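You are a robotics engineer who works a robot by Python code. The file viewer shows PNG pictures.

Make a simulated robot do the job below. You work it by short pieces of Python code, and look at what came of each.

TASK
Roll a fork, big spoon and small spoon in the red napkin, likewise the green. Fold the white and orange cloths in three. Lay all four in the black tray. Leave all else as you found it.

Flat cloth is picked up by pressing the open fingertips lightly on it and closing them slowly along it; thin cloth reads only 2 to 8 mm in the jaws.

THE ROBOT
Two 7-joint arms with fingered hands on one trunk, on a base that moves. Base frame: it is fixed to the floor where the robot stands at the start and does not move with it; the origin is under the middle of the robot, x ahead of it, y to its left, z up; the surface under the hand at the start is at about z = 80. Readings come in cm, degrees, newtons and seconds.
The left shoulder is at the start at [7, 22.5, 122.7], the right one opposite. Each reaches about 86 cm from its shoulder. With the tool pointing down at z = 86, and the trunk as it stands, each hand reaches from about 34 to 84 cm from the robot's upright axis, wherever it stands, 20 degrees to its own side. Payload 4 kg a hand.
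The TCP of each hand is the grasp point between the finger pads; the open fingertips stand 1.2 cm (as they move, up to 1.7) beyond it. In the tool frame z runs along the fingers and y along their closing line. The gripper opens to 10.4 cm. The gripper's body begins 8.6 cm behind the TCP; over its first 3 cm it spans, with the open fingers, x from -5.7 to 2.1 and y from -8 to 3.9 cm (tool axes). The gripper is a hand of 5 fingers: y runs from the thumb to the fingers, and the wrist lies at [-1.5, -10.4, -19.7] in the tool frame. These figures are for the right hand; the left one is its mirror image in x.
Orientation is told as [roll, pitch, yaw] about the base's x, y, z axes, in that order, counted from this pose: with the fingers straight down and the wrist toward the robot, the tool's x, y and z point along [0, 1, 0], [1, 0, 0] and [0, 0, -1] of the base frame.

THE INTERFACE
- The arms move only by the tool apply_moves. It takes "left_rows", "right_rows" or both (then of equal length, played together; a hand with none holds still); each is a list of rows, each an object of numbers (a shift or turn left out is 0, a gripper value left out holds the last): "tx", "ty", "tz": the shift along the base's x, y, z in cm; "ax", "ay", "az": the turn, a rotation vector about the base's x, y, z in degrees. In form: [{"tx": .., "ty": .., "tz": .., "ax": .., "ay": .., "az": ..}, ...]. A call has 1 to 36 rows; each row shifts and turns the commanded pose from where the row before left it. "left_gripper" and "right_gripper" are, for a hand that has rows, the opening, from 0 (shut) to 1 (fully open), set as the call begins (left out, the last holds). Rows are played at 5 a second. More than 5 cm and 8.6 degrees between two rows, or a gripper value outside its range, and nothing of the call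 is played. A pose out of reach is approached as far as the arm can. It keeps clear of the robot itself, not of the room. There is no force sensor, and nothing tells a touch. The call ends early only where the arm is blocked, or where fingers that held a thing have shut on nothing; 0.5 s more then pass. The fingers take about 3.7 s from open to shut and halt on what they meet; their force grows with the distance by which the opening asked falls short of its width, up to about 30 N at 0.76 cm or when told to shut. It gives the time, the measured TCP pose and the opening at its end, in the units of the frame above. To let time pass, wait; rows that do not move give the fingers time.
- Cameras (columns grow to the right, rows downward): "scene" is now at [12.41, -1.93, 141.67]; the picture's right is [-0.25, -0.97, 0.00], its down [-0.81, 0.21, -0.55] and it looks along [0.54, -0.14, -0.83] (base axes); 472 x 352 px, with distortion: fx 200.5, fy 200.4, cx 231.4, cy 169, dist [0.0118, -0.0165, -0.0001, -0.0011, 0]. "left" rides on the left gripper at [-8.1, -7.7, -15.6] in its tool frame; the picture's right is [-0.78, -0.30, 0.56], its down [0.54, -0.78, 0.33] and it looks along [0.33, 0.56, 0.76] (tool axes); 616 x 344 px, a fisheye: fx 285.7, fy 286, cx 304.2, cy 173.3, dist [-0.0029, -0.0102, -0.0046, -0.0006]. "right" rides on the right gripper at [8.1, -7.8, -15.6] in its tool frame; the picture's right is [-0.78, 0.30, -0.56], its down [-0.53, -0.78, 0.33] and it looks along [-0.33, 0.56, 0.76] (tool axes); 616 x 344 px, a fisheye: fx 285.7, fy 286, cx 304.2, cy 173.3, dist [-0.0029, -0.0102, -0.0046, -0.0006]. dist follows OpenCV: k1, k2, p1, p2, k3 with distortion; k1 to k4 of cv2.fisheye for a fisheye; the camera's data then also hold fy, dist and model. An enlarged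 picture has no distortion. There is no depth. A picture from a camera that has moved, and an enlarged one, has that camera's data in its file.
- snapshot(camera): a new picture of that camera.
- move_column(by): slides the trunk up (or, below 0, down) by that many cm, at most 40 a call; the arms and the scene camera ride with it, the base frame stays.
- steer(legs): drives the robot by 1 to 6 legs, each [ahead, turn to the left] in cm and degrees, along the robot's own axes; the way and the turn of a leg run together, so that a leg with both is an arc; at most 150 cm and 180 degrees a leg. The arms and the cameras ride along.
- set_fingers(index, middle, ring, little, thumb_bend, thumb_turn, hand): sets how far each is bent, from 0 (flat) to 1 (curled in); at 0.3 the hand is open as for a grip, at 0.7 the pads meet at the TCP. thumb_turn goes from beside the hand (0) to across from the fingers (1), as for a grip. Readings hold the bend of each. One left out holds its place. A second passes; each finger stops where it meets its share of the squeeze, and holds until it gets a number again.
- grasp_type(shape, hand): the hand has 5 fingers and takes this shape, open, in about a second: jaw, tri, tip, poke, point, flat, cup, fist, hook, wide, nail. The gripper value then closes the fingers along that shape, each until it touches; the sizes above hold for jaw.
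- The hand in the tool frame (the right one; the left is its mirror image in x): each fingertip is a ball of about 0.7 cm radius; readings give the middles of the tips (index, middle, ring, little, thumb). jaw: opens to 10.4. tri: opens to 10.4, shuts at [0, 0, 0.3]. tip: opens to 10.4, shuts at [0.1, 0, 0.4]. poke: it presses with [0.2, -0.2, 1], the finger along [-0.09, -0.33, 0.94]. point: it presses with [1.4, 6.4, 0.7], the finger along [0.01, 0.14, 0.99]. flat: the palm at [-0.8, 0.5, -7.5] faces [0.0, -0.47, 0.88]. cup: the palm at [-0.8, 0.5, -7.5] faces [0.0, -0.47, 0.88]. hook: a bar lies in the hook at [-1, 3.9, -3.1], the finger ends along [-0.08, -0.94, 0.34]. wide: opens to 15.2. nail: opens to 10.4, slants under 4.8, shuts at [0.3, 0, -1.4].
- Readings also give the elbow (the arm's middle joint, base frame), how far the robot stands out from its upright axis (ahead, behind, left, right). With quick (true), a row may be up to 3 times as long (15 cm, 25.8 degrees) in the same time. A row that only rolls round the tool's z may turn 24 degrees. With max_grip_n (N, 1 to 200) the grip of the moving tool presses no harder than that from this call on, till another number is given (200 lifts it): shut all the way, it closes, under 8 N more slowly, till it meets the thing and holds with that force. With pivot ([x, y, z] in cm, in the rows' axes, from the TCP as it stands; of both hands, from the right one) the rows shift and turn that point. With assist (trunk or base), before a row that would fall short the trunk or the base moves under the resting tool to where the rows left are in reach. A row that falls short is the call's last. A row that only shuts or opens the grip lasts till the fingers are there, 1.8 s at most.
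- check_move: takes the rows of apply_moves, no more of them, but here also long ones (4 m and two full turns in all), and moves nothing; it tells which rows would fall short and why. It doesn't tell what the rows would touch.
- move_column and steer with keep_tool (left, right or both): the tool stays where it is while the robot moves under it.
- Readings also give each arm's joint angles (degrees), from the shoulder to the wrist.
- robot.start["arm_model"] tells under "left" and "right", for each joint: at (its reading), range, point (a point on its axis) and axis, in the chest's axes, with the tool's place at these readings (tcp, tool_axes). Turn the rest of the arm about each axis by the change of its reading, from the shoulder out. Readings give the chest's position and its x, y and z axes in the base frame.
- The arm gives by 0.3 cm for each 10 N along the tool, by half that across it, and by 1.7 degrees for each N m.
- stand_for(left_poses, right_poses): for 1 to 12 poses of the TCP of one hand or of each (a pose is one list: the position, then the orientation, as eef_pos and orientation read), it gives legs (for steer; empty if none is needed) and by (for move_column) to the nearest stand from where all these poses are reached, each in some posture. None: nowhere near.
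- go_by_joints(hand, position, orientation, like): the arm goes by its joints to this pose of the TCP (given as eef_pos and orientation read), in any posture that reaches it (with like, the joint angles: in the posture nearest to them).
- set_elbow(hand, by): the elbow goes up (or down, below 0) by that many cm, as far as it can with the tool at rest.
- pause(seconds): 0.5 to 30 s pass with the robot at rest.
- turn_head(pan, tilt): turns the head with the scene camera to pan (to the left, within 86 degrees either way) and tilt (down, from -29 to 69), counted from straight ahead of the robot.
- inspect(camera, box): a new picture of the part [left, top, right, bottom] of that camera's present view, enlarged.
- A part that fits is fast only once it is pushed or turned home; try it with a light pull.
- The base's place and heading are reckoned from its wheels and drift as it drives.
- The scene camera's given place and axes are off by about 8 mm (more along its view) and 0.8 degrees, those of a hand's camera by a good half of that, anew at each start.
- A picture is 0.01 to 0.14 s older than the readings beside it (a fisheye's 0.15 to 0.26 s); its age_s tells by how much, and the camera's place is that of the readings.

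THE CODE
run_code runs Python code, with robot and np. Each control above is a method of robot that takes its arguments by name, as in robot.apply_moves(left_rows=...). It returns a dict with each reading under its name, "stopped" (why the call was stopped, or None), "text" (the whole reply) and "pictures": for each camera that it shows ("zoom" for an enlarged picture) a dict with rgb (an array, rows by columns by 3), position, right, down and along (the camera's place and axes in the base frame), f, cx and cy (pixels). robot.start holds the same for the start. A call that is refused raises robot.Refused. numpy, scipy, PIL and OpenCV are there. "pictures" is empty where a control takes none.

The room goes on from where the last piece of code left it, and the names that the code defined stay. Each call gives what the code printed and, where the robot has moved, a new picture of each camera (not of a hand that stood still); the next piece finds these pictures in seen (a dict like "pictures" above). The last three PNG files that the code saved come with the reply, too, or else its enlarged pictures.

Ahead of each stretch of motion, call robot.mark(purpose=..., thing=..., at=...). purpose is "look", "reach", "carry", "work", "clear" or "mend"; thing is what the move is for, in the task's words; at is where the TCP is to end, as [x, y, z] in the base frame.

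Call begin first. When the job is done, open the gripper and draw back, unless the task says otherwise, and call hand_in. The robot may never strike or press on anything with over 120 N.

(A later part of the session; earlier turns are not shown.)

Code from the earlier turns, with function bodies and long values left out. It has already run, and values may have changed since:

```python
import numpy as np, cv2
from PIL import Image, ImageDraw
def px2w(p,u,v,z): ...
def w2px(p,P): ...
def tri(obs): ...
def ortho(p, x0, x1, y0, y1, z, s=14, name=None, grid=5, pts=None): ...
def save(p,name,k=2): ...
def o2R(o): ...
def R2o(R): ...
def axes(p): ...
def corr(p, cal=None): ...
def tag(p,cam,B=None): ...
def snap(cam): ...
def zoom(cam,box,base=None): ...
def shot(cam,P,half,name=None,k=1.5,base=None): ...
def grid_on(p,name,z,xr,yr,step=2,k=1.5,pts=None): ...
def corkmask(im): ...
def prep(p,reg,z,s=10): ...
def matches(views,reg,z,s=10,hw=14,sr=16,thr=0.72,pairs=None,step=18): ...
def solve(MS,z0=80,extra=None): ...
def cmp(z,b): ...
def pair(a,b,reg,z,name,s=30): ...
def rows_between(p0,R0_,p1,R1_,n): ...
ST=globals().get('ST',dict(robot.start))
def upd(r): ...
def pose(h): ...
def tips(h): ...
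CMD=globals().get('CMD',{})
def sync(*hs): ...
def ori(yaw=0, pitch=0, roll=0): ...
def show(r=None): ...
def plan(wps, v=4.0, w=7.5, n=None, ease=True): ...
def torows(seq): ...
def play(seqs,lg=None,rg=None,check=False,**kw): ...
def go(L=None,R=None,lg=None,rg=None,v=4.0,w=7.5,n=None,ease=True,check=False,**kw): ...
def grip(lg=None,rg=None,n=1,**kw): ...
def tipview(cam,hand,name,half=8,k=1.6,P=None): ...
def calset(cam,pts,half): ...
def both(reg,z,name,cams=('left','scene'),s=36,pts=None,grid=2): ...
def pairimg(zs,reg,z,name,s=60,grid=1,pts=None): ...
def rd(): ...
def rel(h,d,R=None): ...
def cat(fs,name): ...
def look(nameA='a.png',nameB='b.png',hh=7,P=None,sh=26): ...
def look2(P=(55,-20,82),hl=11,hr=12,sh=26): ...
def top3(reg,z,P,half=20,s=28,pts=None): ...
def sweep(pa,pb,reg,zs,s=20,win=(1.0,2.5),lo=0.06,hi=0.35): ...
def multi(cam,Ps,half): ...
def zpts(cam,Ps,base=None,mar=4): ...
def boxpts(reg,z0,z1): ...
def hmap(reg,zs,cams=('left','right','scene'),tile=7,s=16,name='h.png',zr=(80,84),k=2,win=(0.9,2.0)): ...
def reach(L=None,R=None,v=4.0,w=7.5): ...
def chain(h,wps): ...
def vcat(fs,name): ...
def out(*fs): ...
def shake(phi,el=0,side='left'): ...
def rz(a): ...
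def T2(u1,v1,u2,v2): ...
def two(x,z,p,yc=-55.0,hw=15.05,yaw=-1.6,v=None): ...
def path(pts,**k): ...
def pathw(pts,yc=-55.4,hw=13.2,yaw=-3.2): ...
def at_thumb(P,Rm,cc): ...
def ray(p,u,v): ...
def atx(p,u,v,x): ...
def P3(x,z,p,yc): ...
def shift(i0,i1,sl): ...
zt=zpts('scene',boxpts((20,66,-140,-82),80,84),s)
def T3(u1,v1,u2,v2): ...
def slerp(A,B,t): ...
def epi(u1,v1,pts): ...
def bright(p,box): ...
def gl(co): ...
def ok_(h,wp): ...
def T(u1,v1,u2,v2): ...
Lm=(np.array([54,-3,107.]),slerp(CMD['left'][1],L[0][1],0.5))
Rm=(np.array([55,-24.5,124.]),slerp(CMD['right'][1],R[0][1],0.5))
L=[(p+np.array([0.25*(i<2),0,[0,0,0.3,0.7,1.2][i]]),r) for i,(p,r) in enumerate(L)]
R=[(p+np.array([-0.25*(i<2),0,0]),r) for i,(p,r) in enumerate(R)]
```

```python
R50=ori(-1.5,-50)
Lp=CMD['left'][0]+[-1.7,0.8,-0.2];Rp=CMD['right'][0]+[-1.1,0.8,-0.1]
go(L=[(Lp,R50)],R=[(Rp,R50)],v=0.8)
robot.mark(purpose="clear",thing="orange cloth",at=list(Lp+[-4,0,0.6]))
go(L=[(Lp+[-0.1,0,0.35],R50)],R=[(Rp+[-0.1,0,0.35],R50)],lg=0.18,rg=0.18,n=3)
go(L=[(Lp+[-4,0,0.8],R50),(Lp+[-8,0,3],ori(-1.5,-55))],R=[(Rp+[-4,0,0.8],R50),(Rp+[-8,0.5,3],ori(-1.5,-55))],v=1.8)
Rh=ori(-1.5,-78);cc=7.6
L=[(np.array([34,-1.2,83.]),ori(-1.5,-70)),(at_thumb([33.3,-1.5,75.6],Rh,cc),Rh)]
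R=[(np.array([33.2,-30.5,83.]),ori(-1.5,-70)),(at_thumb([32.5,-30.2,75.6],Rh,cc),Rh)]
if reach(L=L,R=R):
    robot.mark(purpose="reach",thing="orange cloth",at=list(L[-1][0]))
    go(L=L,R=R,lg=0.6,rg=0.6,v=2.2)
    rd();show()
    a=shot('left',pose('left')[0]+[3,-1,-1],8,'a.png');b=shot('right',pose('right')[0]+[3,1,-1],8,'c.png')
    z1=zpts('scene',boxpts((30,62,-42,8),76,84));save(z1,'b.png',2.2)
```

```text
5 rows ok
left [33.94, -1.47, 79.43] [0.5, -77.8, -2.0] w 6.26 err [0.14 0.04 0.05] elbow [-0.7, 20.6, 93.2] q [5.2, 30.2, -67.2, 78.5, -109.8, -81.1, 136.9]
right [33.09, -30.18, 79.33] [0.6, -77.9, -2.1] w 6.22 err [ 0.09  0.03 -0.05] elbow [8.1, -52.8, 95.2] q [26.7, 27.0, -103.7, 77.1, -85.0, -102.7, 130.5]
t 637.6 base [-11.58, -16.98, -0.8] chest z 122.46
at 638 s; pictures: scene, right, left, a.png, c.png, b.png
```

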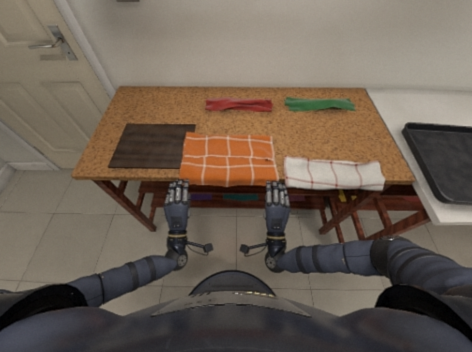

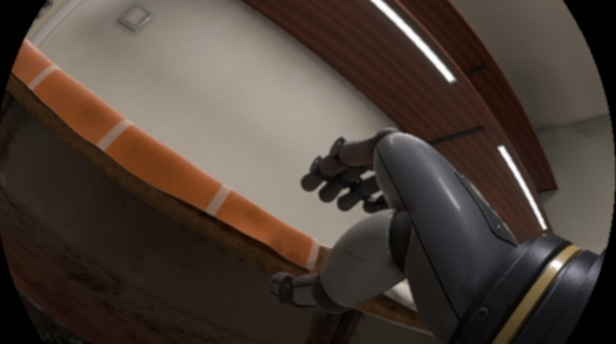

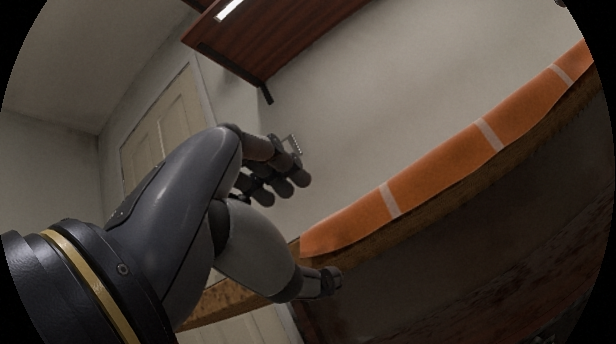

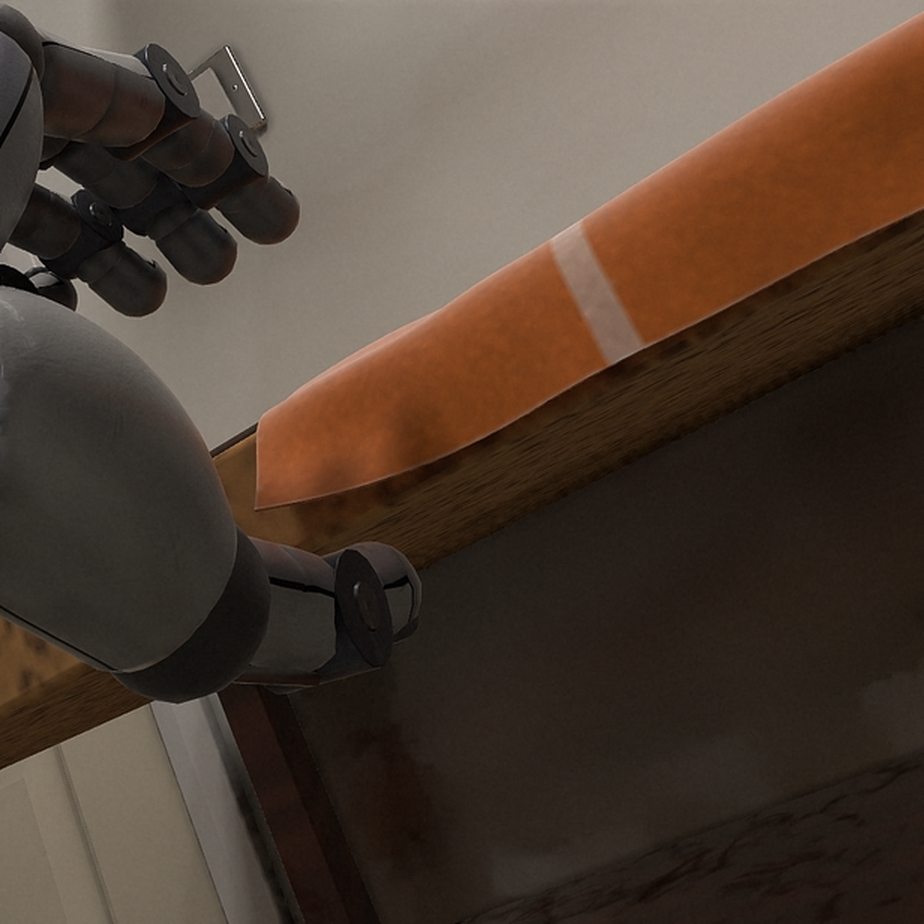

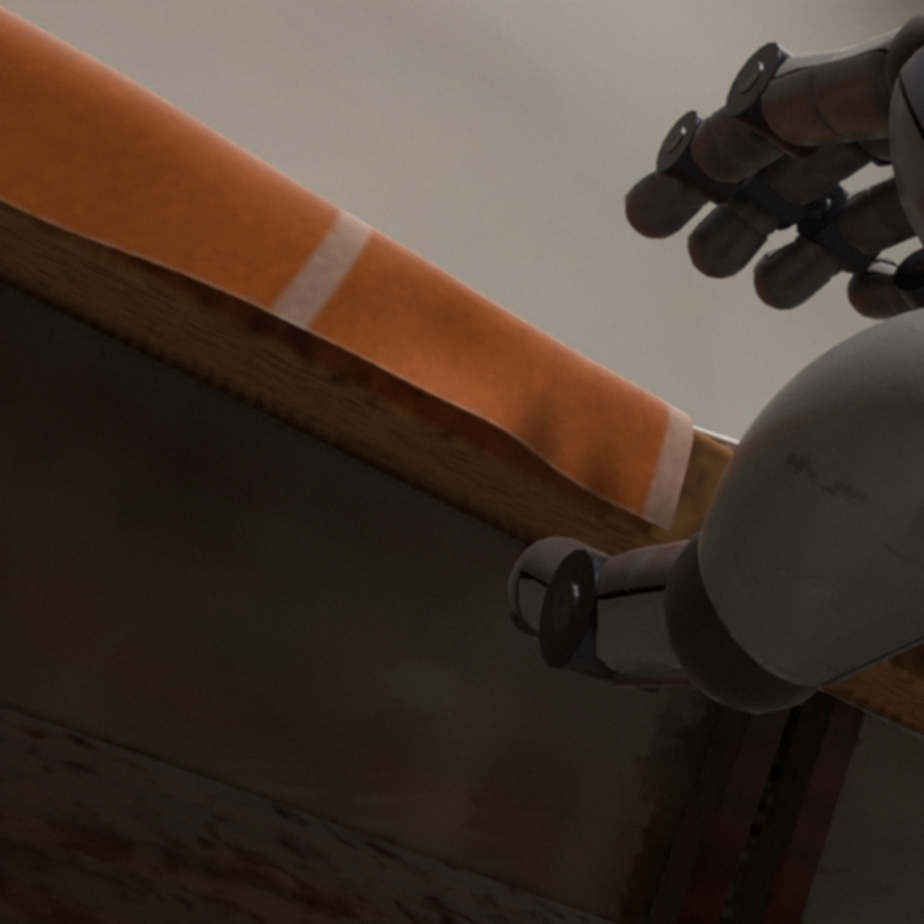

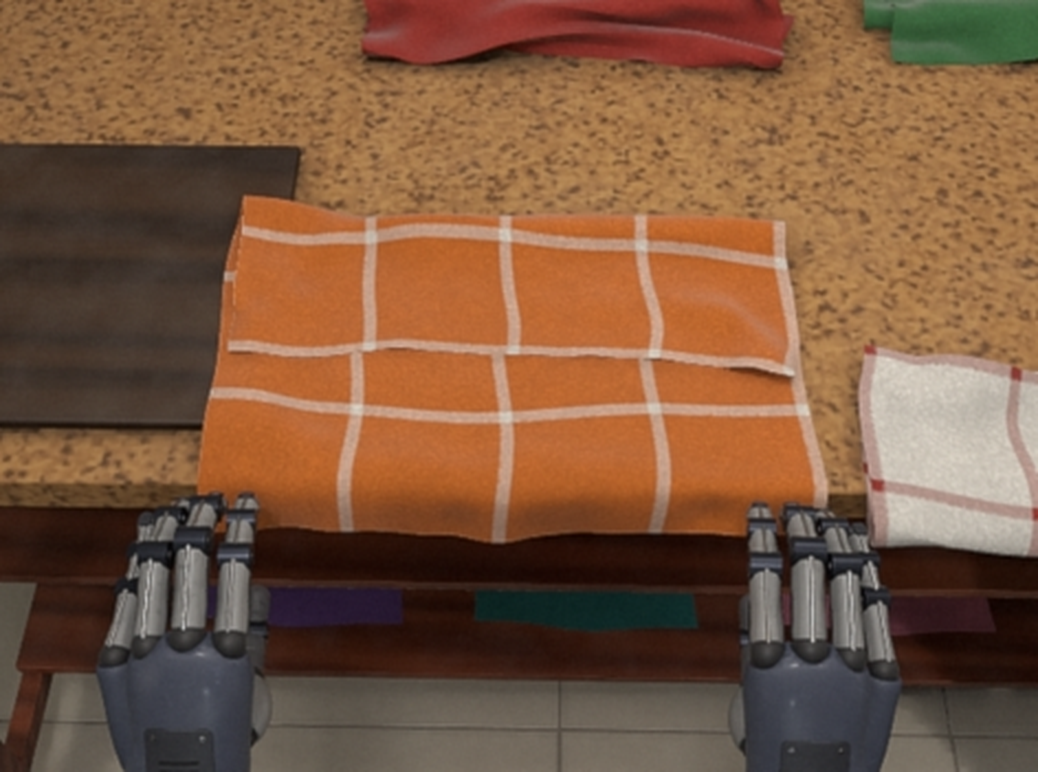

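```python
print('Ls',tri([(z1,347/2.2,531/2.2),(a,627/1.5,356/1.5)]),'Rs',tri([(z1,657/2.2,535/2.2),(b,291/1.5,320/1.5)]))
print('edge',px2w(z1,100/2.2,485/2.2,80.08).round(2),px2w(z1,845/2.2,492/2.2,80.08).round(2))
for x in (36,36.5,37,37.5): print(x,[atx(a,u/1.5,v/1.5,x) for u,v in [(256,510),(340,492),(420,465),(500,427)]],[atx(b,u/1.5,v/1.5,x-0.9) for u,v in [(668,529),(590,490),(510,432),(420,388)]])
print('face',atx(a,0,712/1.5,38.4),atx(a,320/1.5,543/1.5,38.2),atx(b,640/1.5,548/1.5,37.3))
ortho(z1,28,66,-42,6,80.4,s=20,name='a.png',grid=2)
```

```text
Ls (array([36.7889092 , -6.64853819, 77.23295192]), array([0.03, 0.03])) Rs (array([ 36.09920049, -24.6251615 ,  77.60020649]), array([0.06, 0.06]))
edge [38.38  7.19 80.08] [ 37.36 -35.23  80.08]
36 [array([36.  ,  1.42, 77.99]), array([36.  , -0.47, 77.49]), array([36.  , -2.25, 77.21]), array([36.  , -4.01, 77.12])] [array([ 35.1, -33.4,  77.4]), array([ 35.1 , -31.32,  77.35]), array([ 35.1 , -29.17,  77.6 ]), array([ 35.1 , -27.12,  77.52])]
36.5 [array([36.5 ,  1.69, 78.07]), array([36.5 , -0.26, 77.55]), array([36.5 , -2.07, 77.27]), array([36.5 , -3.88, 77.17])] [array([ 35.6 , -33.72,  77.45]), array([ 35.6 , -31.59,  77.4 ]), array([ 35.6 , -29.39,  77.65]), array([ 35.6 , -27.28,  77.57])]
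37 [array([37.  ,  1.95, 78.14]), array([ 3.700e+01, -4.000e-02,  7.762e+01]), array([37.  , -1.9 , 77.32]), array([37.  , -3.76, 77.23])] [array([ 36.1 , -34.05,  77.5 ]), array([ 36.1 , -31.86,  77.45]), array([ 36.1 , -29.6 ,  77.71]), array([ 36.1 , -27.44,  77.63])]
37.5 [array([37.5 ,  2.22, 78.22]), array([37.5 ,  0.18, 77.68]), array([37.5 , -1.73, 77.37]), array([37.5 , -3.63, 77.28])] [array([ 36.6 , -34.37,  77.55]), array([ 36.6 , -32.13,  77.5 ]), array([ 36.6 , -29.81,  77.77]), array([ 36.6 , -27.59,  77.68])]
face [38.4  11.71 77.08] [38.2   1.44 77.01] [ 37.3  -34.31  76.96]
at 638 s; pictures: a.png
```

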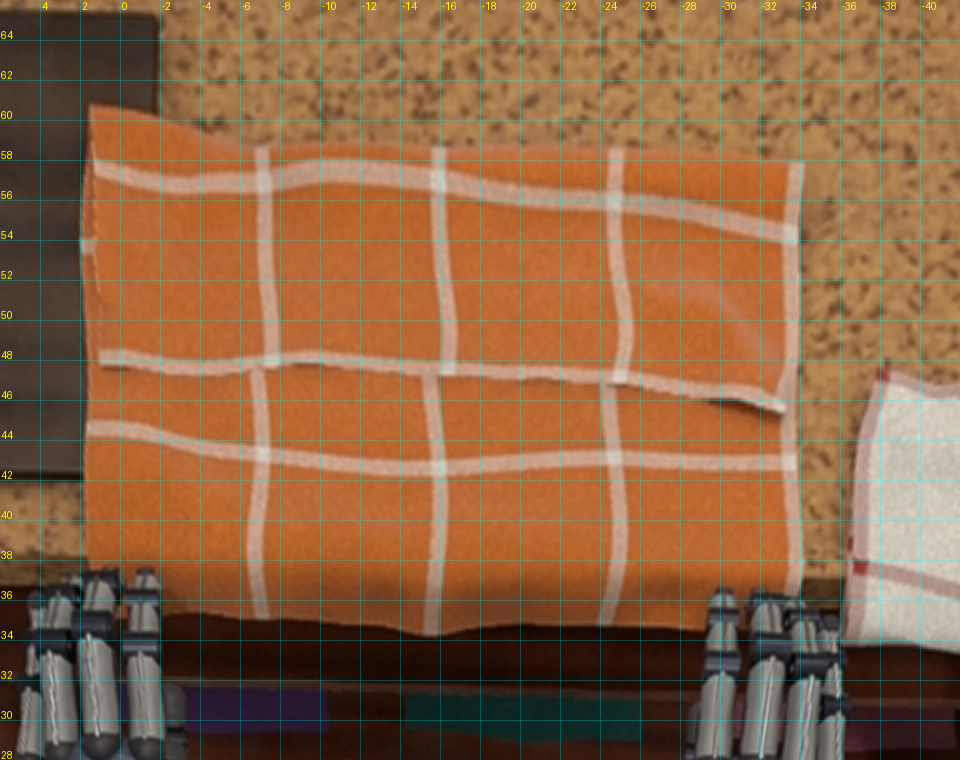

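```python
offL=np.array([33.3,-1.5,75.6])-tips('left')[4];offR=np.array([32.5,-30.2,75.6])-tips('right')[4];print(offL,offR)
Lt=[(37.35,75.8),(37.35,76.7),(37.1,77.3),(36.2,77.9),(35.6,78.8),(35.7,79.4),(36.75,79.5)]
Rt=[(36.6,75.9),(36.6,76.8),(36.3,77.4),(35.5,78.0),(35.0,78.8),(35.1,79.4),(36.1,79.5)]
Lh=[(at_thumb(np.array([x,-1.3,z])+offL,Rh,cc),Rh) for x,z in Lt];Rr=[(at_thumb(np.array([x,-30.6,z])+offR,Rh,cc),Rh) for x,z in Rt]
Lh[0]+=(1.5,);Rr[0]+=(1.5,)
go(L=Lh,R=Rr,v=0.7)
rd();show();print(tips('left')[4].round(2),tips('right')[4].round(2))
a=shot('left',pose('left')[0]+[0,-1,-2],7);b=shot('right',pose('right')[0]+[0,1,-2],7);cat([Image.fromarray(a['rgb']),Image.fromarray(b['rgb'])],'c.png')
z1=zpts('scene',boxpts((30,62,-42,8),76,84));save(z1,'b.png',2.2)
```

```text
[-0.11474492 -0.04104347  0.06699694] [-0.08180437 -0.02187078  0.11904322]
left [37.25, -1.25, 83.32] [0.4, -77.9, -1.9] w 6.26 err [ 0.12  0.1  -0.03] elbow [0.6, 22.0, 94.2] q [7.7, 33.0, -64.9, 85.5, -106.5, -75.6, 133.0]
right [36.61, -30.63, 83.36] [0.5, -77.8, -1.9] w 6.22 err [ 0.1   0.   -0.04] elbow [10.0, -54.8, 97.3] q [31.8, 30.7, -102.2, 84.7, -82.8, -98.5, 127.0]
t 640.5 base [-11.58, -16.98, -0.8] chest z 122.48
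[36.73 -1.24 79.42] [ 36.1  -30.63  79.51]
at 641 s; pictures: scene, right, left, c.png, b.png
```

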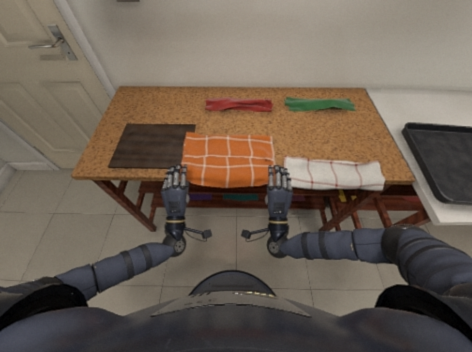

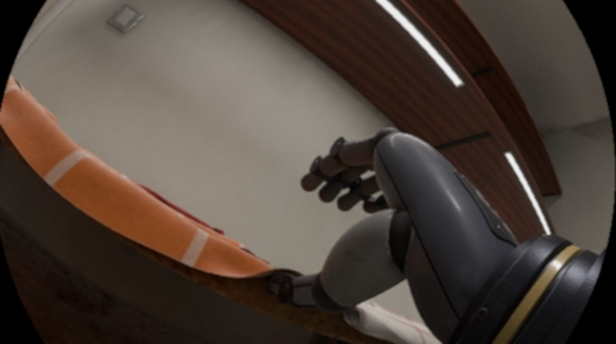

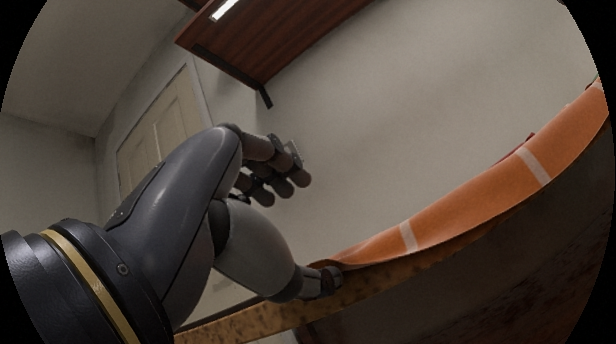

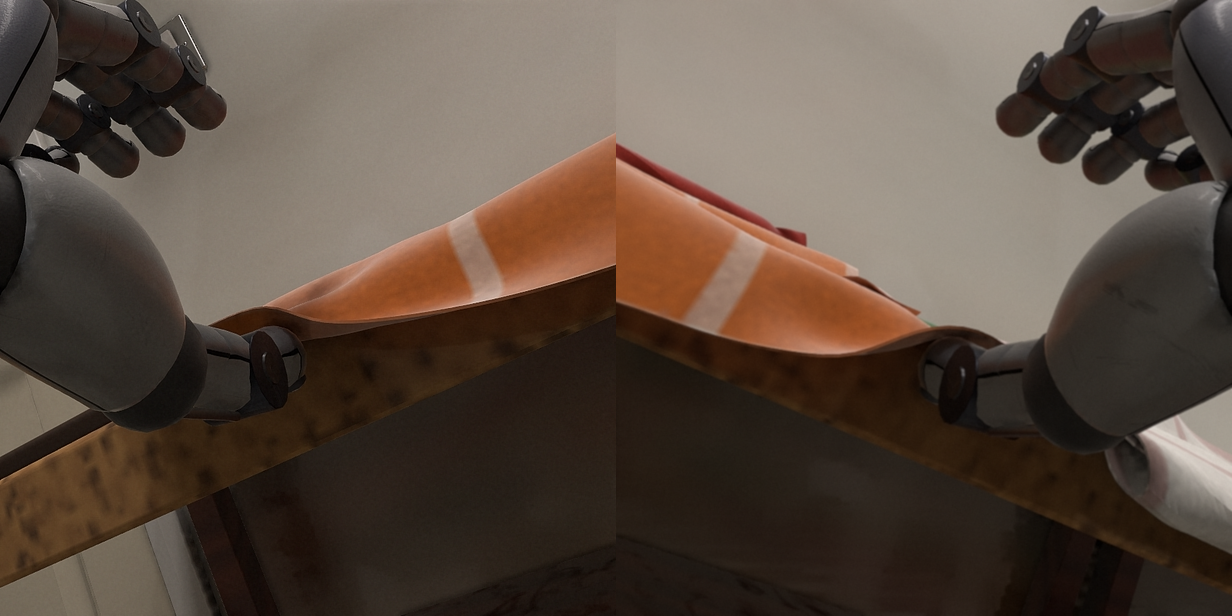

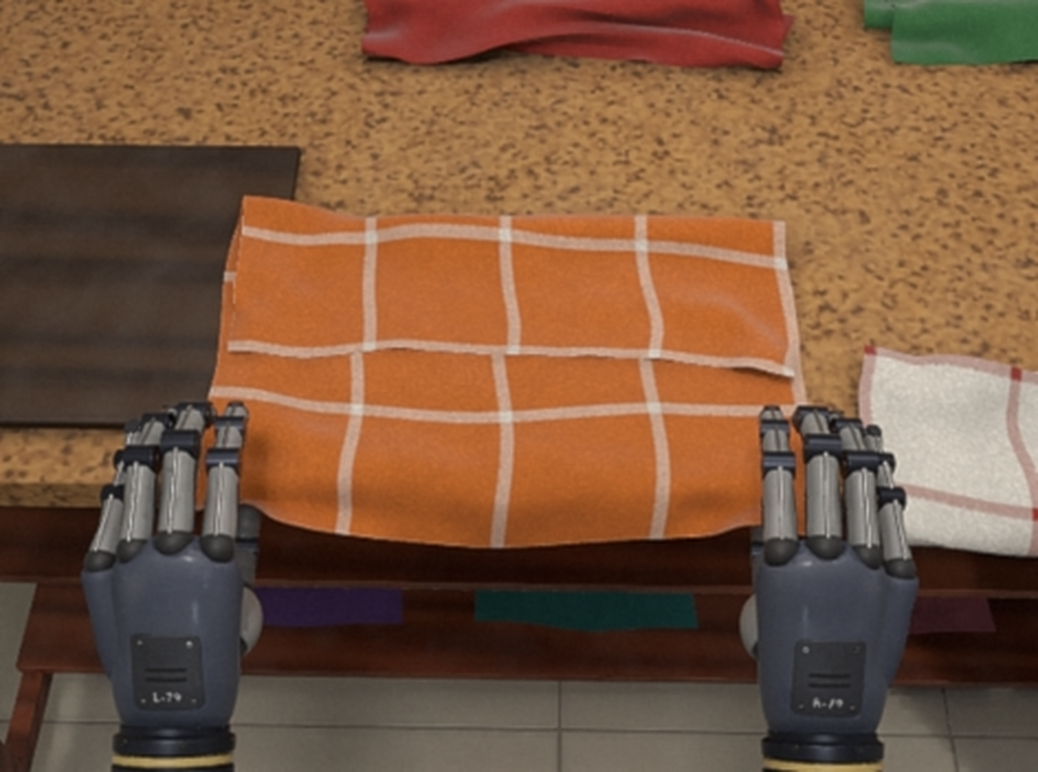

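```python
d=np.array([-0.55,0,-2.8])
go(L=[(CMD['left'][0]+d,Rh)],R=[(CMD['right'][0]+d,Rh)],lg=0,rg=0,n=11,ease=False,max_grip_n=14)
print(ST['left_fingertips'],ST['right_fingertips'])
g=[ST[h+'_fingertips'][0][1]-ST[h+'_fingertips'][4][1] for h in ('left','right')];print(g)
def P4(x,z,p,dl=0):
    l,r=two(x,z,p,yc=-16.0,hw=14.9,yaw=-1.5);return (l[0]+[0,0,dl],l[1]),r
w_=[P4(25.9,84.8,-45),P4(27.6,87.8,-30),P4(32.2,89.6,-12),P4(37.3,88.8,8,0.3),P4(41.6,85.8,25,0.8),P4(44.2,82.8,34,1.1)]
L=[x[0] for x in w_];R=[x[1] for x in w_]
if min(g)>0.7 and reach(L=L,R=R,v=1.6,w=6):
    robot.mark(purpose="work",thing="orange cloth",at=list(L[-1][0]))
    go(L=L,R=R,v=1.6,w=6)
    rd();show()
    z1=zpts('scene',boxpts((28,54,-42,8),78,84));save(z1,'b.png',2.2)
    ortho(z1,28,54,-42,8,80.6,s=20,name='a.png',grid=2)
    a=shot('left',pose('left')[0]+[-2,-3,-1],9);b=shot('right',pose('right')[0]+[-2,3,-1],9);cat([Image.fromarray(a['rgb']),Image.fromarray(b['rgb'])],'c.png')
```

```text
[[-0.63, 0.29, 0.34], [1.11, 0.08, 0.46], [2.68, 0.06, -0.02], [4.29, 4.33, -1.34], [-0.01, -1.1, 0.37]] [[0.77, 0.37, 0.39], [-1.17, 0.37, 0.54], [-2.66, -0.03, 0.03], [-4.23, 0.29, -1.23], [-0.13, -0.89, 0.56]]
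[1.3900000000000001, 1.26]
23 rows ok
left [44.67, -1.09, 83.99] [0.1, 34.1, -1.6] w 0.0 err [0.08 0.02 0.09] elbow [20.5, 15.9, 103.1] q [49.3, 21.4, -46.5, 71.8, 44.6, -95.8, 31.2]
right [43.93, -30.82, 82.85] [0.2, 34.1, -1.2] w 0.0 err [0.12 0.07 0.05] elbow [22.2, -51.8, 108.2] q [61.3, 24.7, -72.4, 70.7, 62.2, -83.5, 43.7]
t 649.1 base [-11.58, -16.98, -0.8] chest z 122.45
at 654 s; pictures: scene, right, left, b.png, a.png, c.png
```

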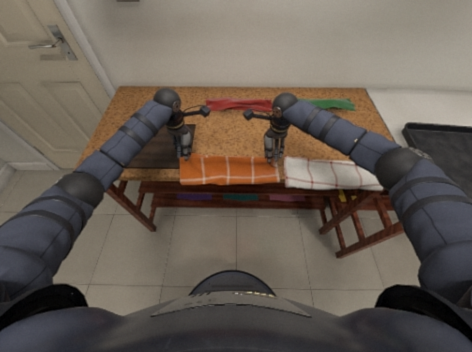

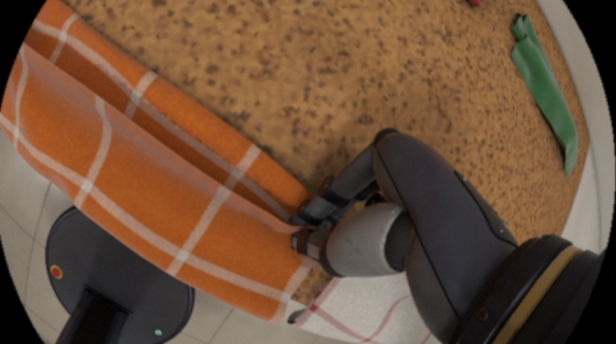

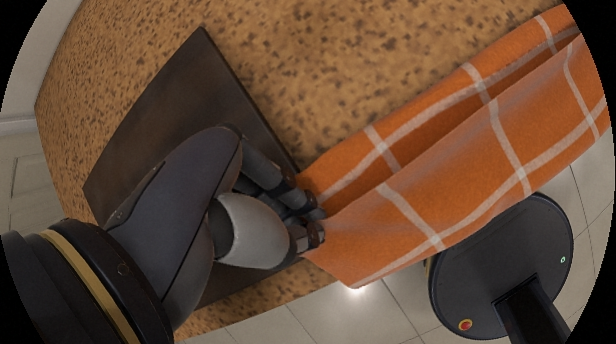

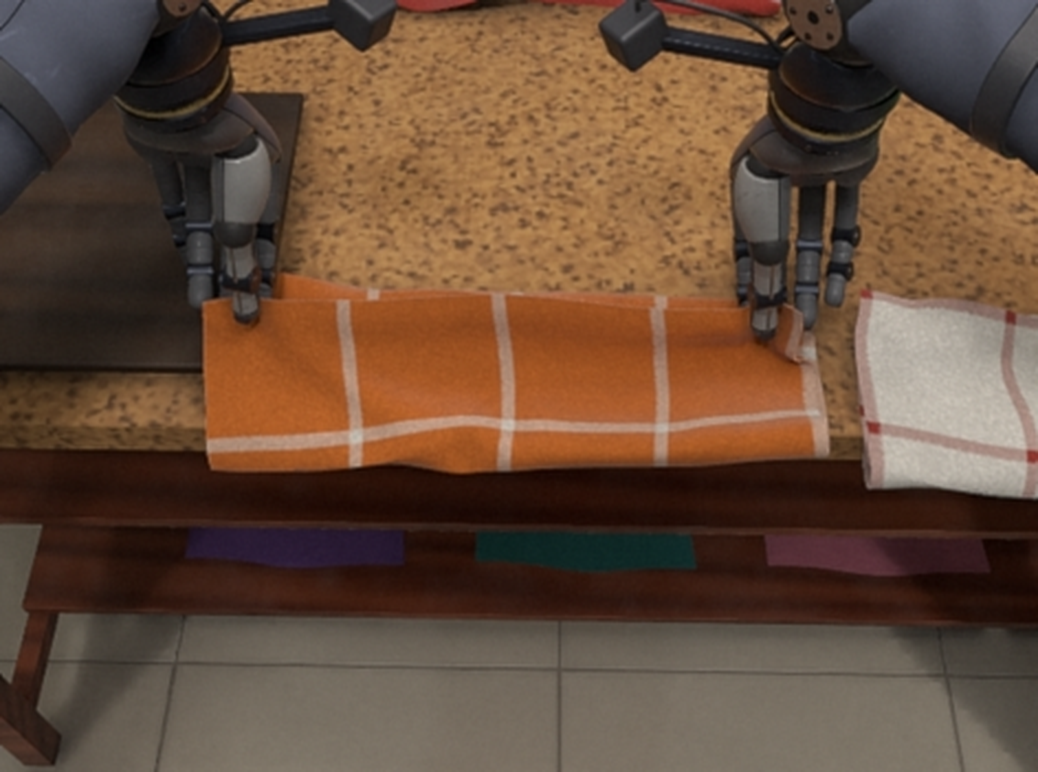

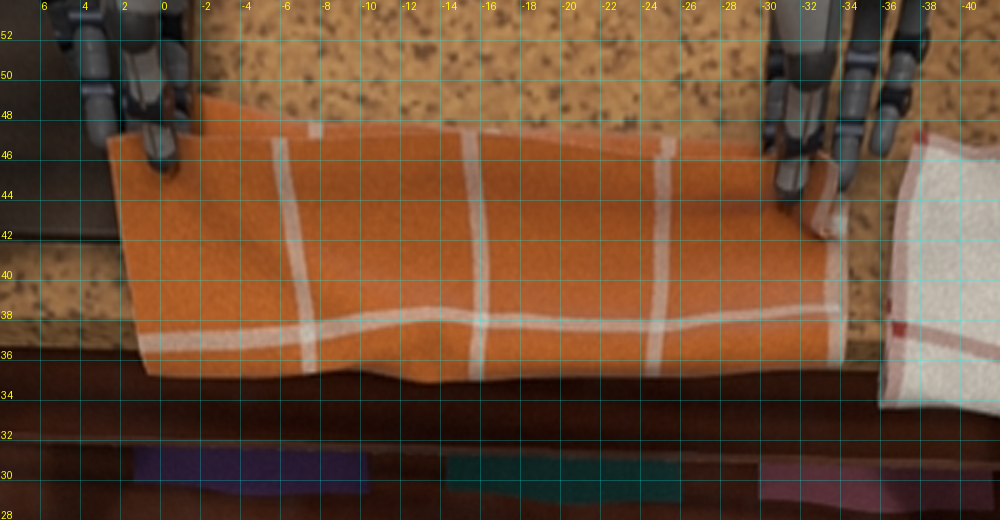

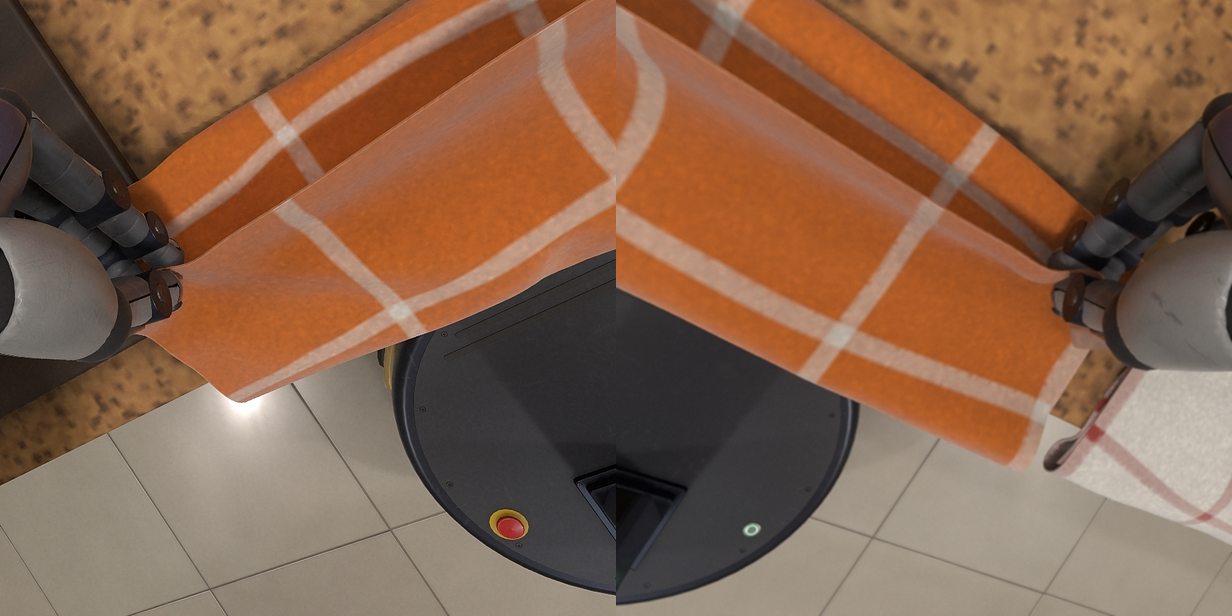

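```python
R34=ori(-1.5,34)
Lp=CMD['left'][0]+[1.3,-0.8,-0.2];Rp=CMD['right'][0]+[-0.6,-0.2,-0.3]
go(L=[(Lp,R34)],R=[(Rp,R34)],v=0.8)
robot.mark(purpose="clear",thing="orange cloth",at=list(Lp+[5,0,8]))
go(L=[(Lp+[0.4,0,0.3],R34)],R=[(Rp+[0.4,0,0.3],R34)],lg=0.16,rg=0.16,n=4)
go(L=[(Lp+[3.2,0,0.3],R34,1.2),(Lp+[5,0,4],ori(-2,25)),(Lp+[4,0,10],ori(-2,5))],R=[(Rp+[3.2,0,0.3],R34,1.2),(Rp+[5,0,4],ori(-2,25)),(Rp+[6,0,11],ori(-2,5))],v=2.5)
rd();show()
z1=zpts('scene',boxpts((28,54,-42,8),78,84));save(z1,'b.png',2.2)
ortho(z1,28,54,-42,8,80.6,s=20,name='a.png',grid=2)
a=shot('left',np.array([41,-6,81.]),11);b=shot('right',np.array([40,-27,81.]),11);cat([Image.fromarray(a['rgb']),Image.fromarray(b['rgb'])],'c.png')
```

```text
left [50.09, -1.79, 93.77] [0.2, 4.9, -1.9] w 1.73 err [0.2  0.12 0.07] elbow [19.6, 19.7, 104.5] q [50.0, 28.4, -45.5, 93.6, 32.9, -86.5, 40.0]
right [49.39, -31.07, 93.52] [0.0, 5.1, -1.8] w 1.48 err [0.18 0.02 0.02] elbow [21.3, -56.49, 111.9] q [66.9, 33.7, -72.2, 93.3, 44.3, -77.9, 58.4]
t 657.9 base [-11.58, -16.98, -0.8] chest z 122.5
at 658 s; pictures: scene, right, left, b.png, a.png, c.png
```

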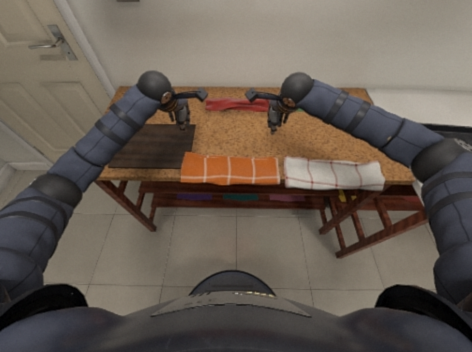

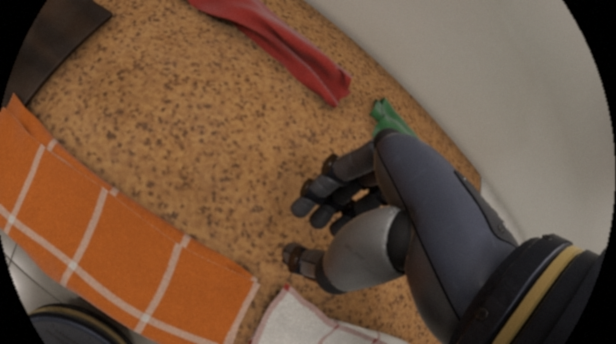

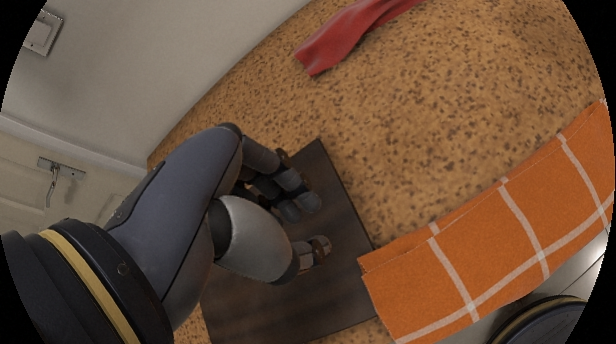

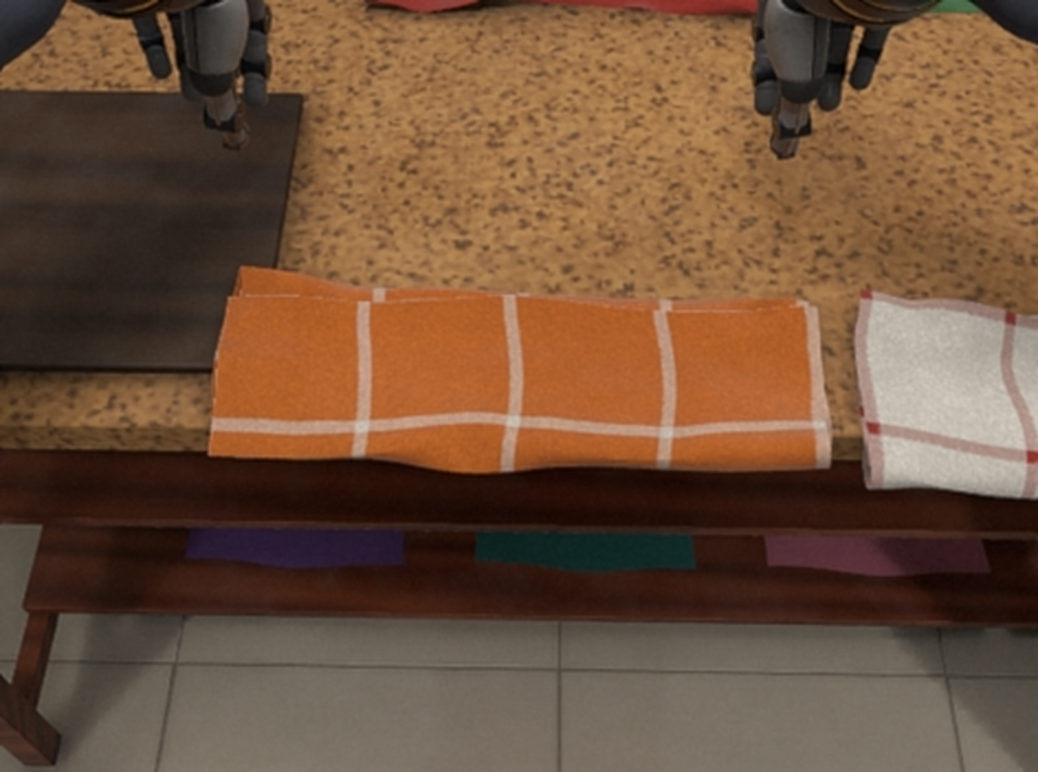

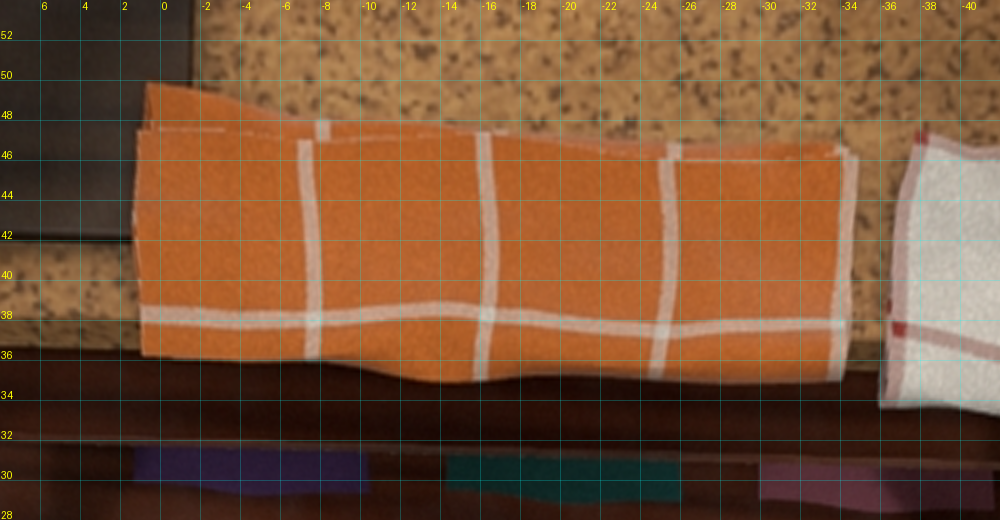

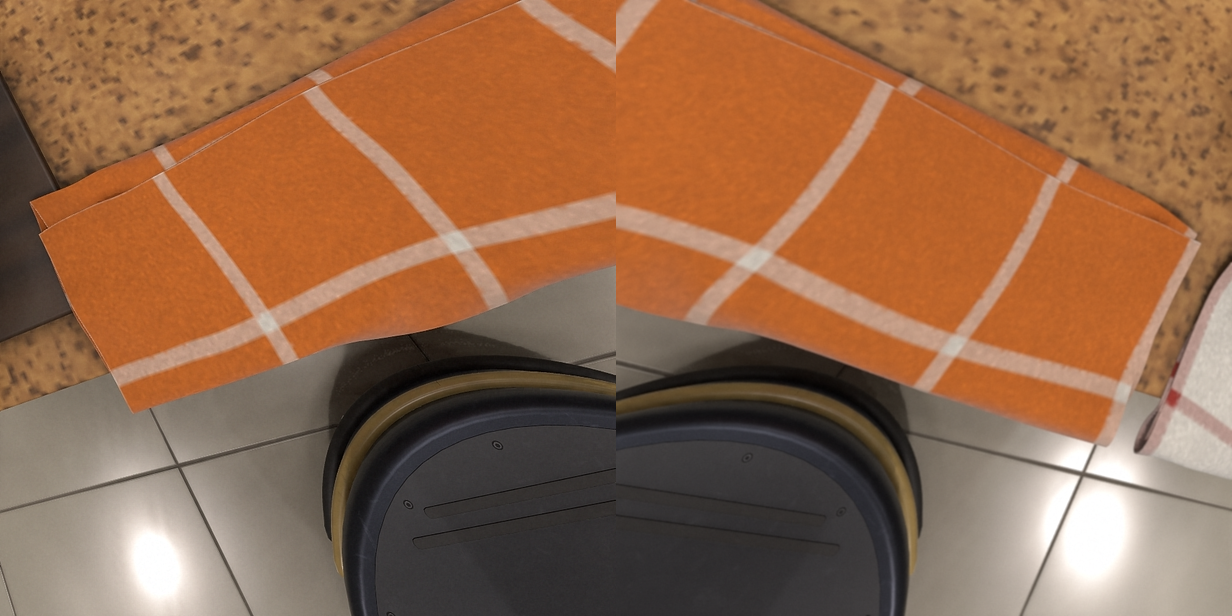

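```python
robot.mark(purpose="look",thing="black tray",at=list(pose('right')[0]))
upd(robot.turn_head(pan=-40,tilt=48))
s=snap('scene');zt2=zpts('scene',boxpts((20,66,-140,-82),80,84),s);save(zt2,'b.png',2.0)
ortho(zt,18,68,-142,-80,83.3,s=16,name='a.png',grid=2)
```

```text
at 659 s; pictures: scene, b.png, a.png
```

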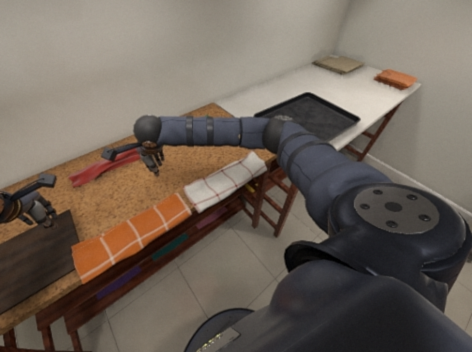

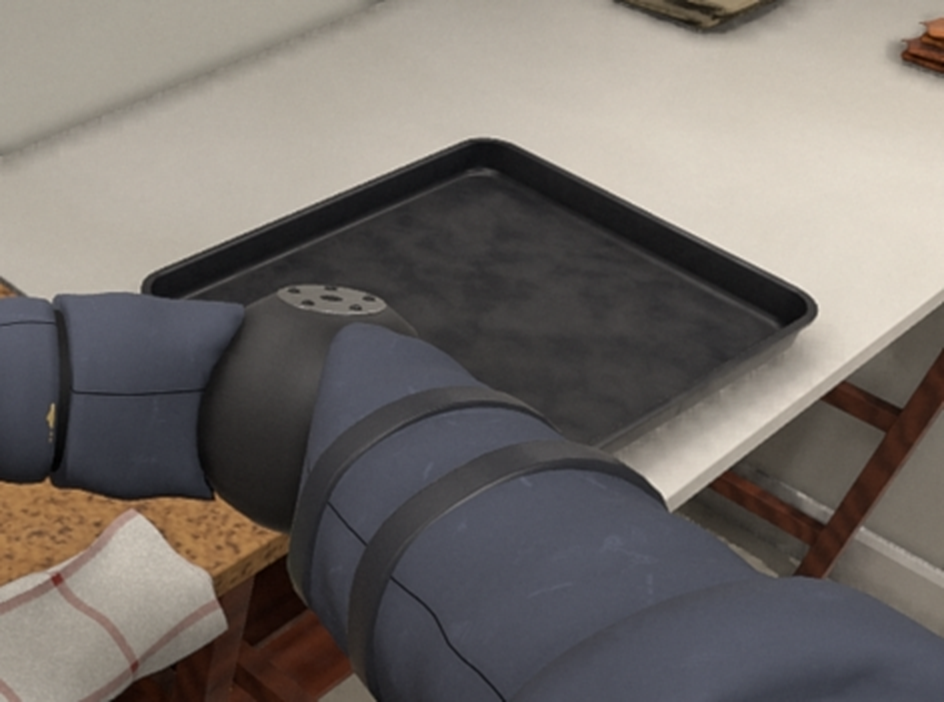

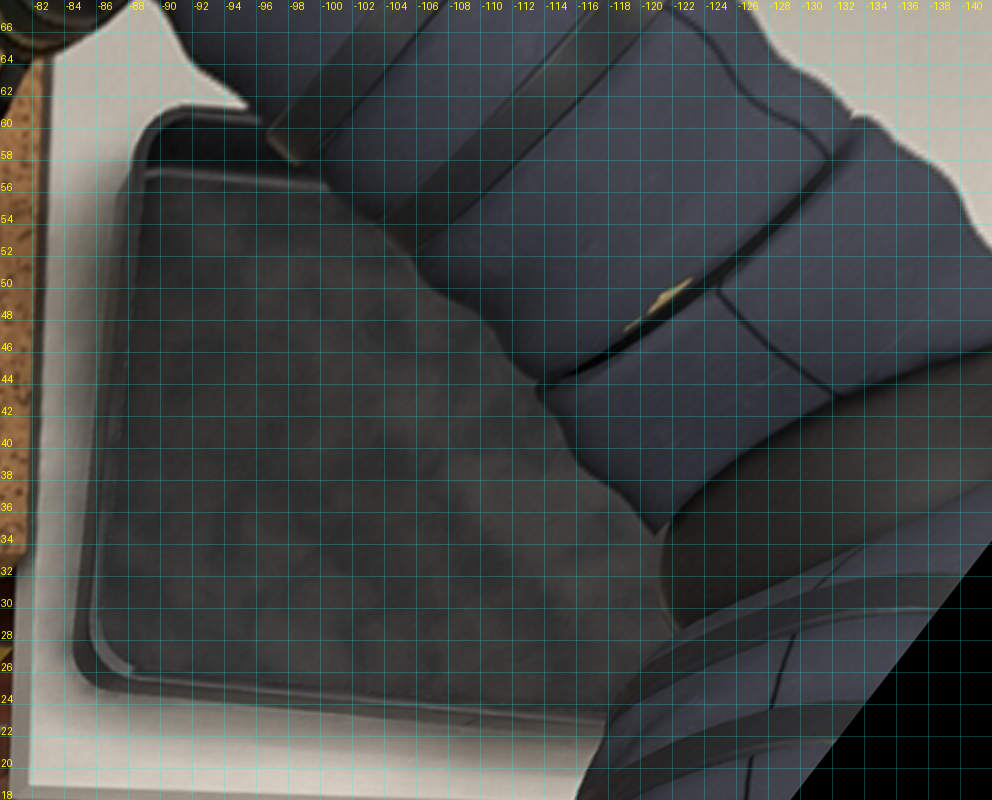

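```python
ortho(zt2,18,68,-144,-80,83.3,s=16,name='a.png',grid=2)
ortho(zt2,18,68,-144,-80,80.45,s=16,name='c.png',grid=2)
print('rim far-left',tri([(zt,140/2,153/2),(zt2,146/2,280/2)]))
print('floor',[px2w(zt2,u/2,v/2,80.45).round(1) for u,v in [(482,168),(778,328),(230,272)]],[px2w(zt,u/2,v/2,80.45).round(1) for u,v in [(143,186),(270,188)]])
```

```text
rim far-left (array([ 61.56365109, -90.75402116,  82.97898377]), array([0.27, 0.27]))
floor [array([  56.9, -132.2,   80.4]), array([  25.1, -128.8,   80.4]), array([  60.6, -100.3,   80.4])] [array([ 59.7, -91.3,  80.4]), array([  58.7, -102.4,   80.4])]
at 659 s; pictures: a.png, c.png
```

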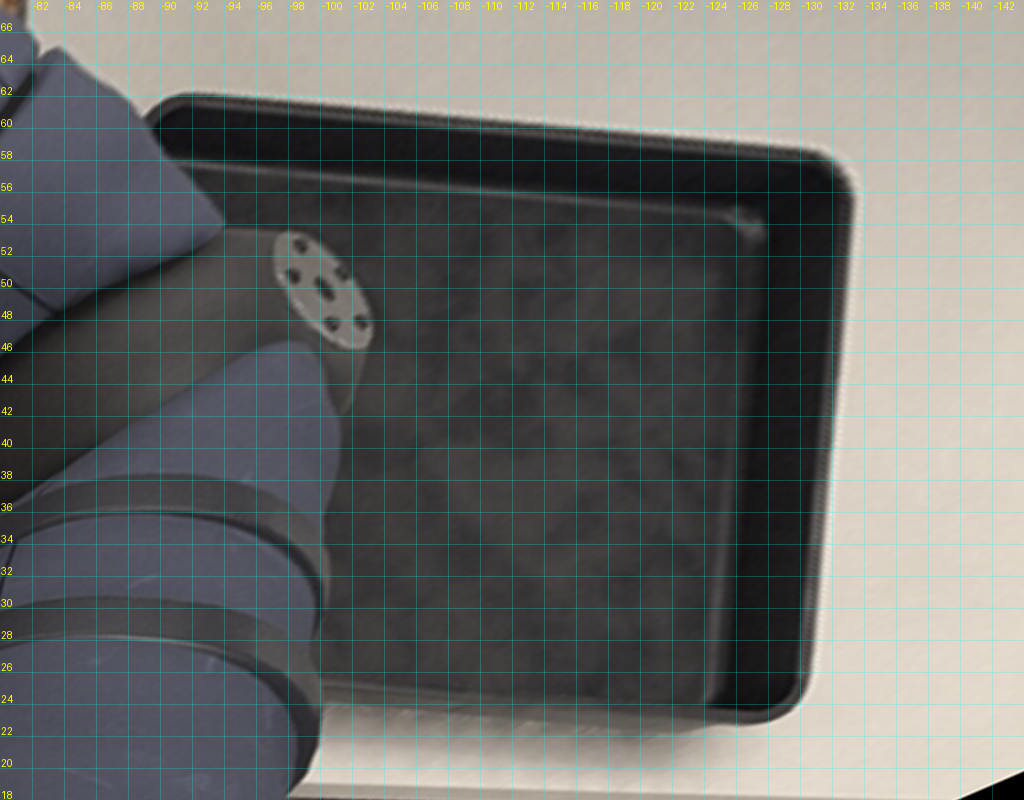

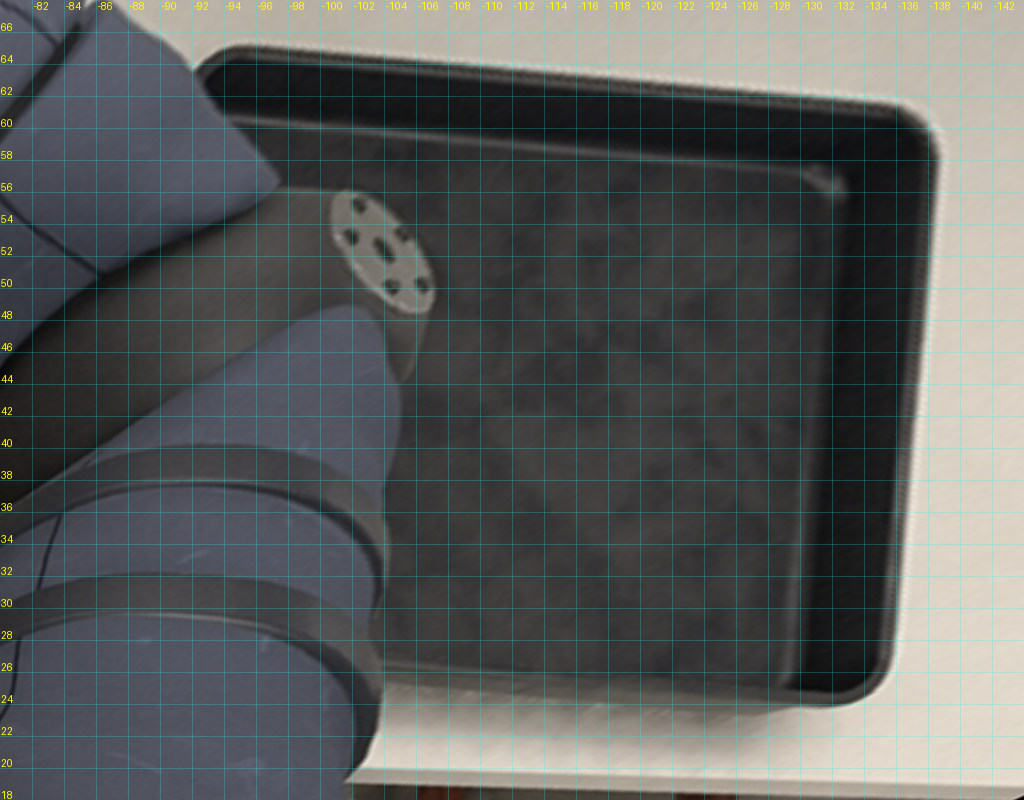

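```python
robot.mark(purpose="reach",thing="orange cloth",at=[37.5,-2,81.5])
upd(robot.turn_head(pan=0,tilt=56))
Rh=ori(-1.5,-78);cc=5.6
L=[(np.array([39,-2,88.]),ori(-1.5,-45)),(np.array([33.5,-2.2,83.]),ori(-1.5,-70)),(at_thumb([33.3,-2.3,76.8],Rh,cc),Rh)]
R=[(np.array([38.3,-30.7,88.]),ori(-1.5,-45)),(np.array([32.7,-30.6,83.]),ori(-1.5,-70)),(at_thumb([32.5,-30.5,76.8],Rh,cc),Rh)]
if reach(L=L,R=R):
    go(L=L,R=R,lg=0.4,rg=0.4,v=3)
    rd();show()
    a=shot('left',pose('left')[0]+[3,-1,0],8,'a.png');b=shot('right',pose('right')[0]+[3,1,0],8,'c.png')
    z1=zpts('scene',boxpts((30,52,-42,8),76,84));save(z1,'b.png',2.2)
```

```text
13 rows ok
left [33.71, -2.28, 79.66] [-0.7, -78.2, -0.8] w 4.05 err [0.12 0.03 0.06] elbow [-2.4, 19.3, 92.5] q [1.3, 27.7, -60.9, 78.4, -115.1, -77.9, 137.8]
right [32.87, -30.44, 79.62] [0.8, -78.1, -2.0] w 3.71 err [0.08 0.07 0.02] elbow [6.6, -53.4, 94.9] q [23.4, 28.2, -98.4, 77.9, -89.2, -99.7, 130.3]
t 663.9 base [-11.58, -16.98, -0.8] chest z 122.54
at 664 s; pictures: scene, right, left, a.png, c.png, b.png
```

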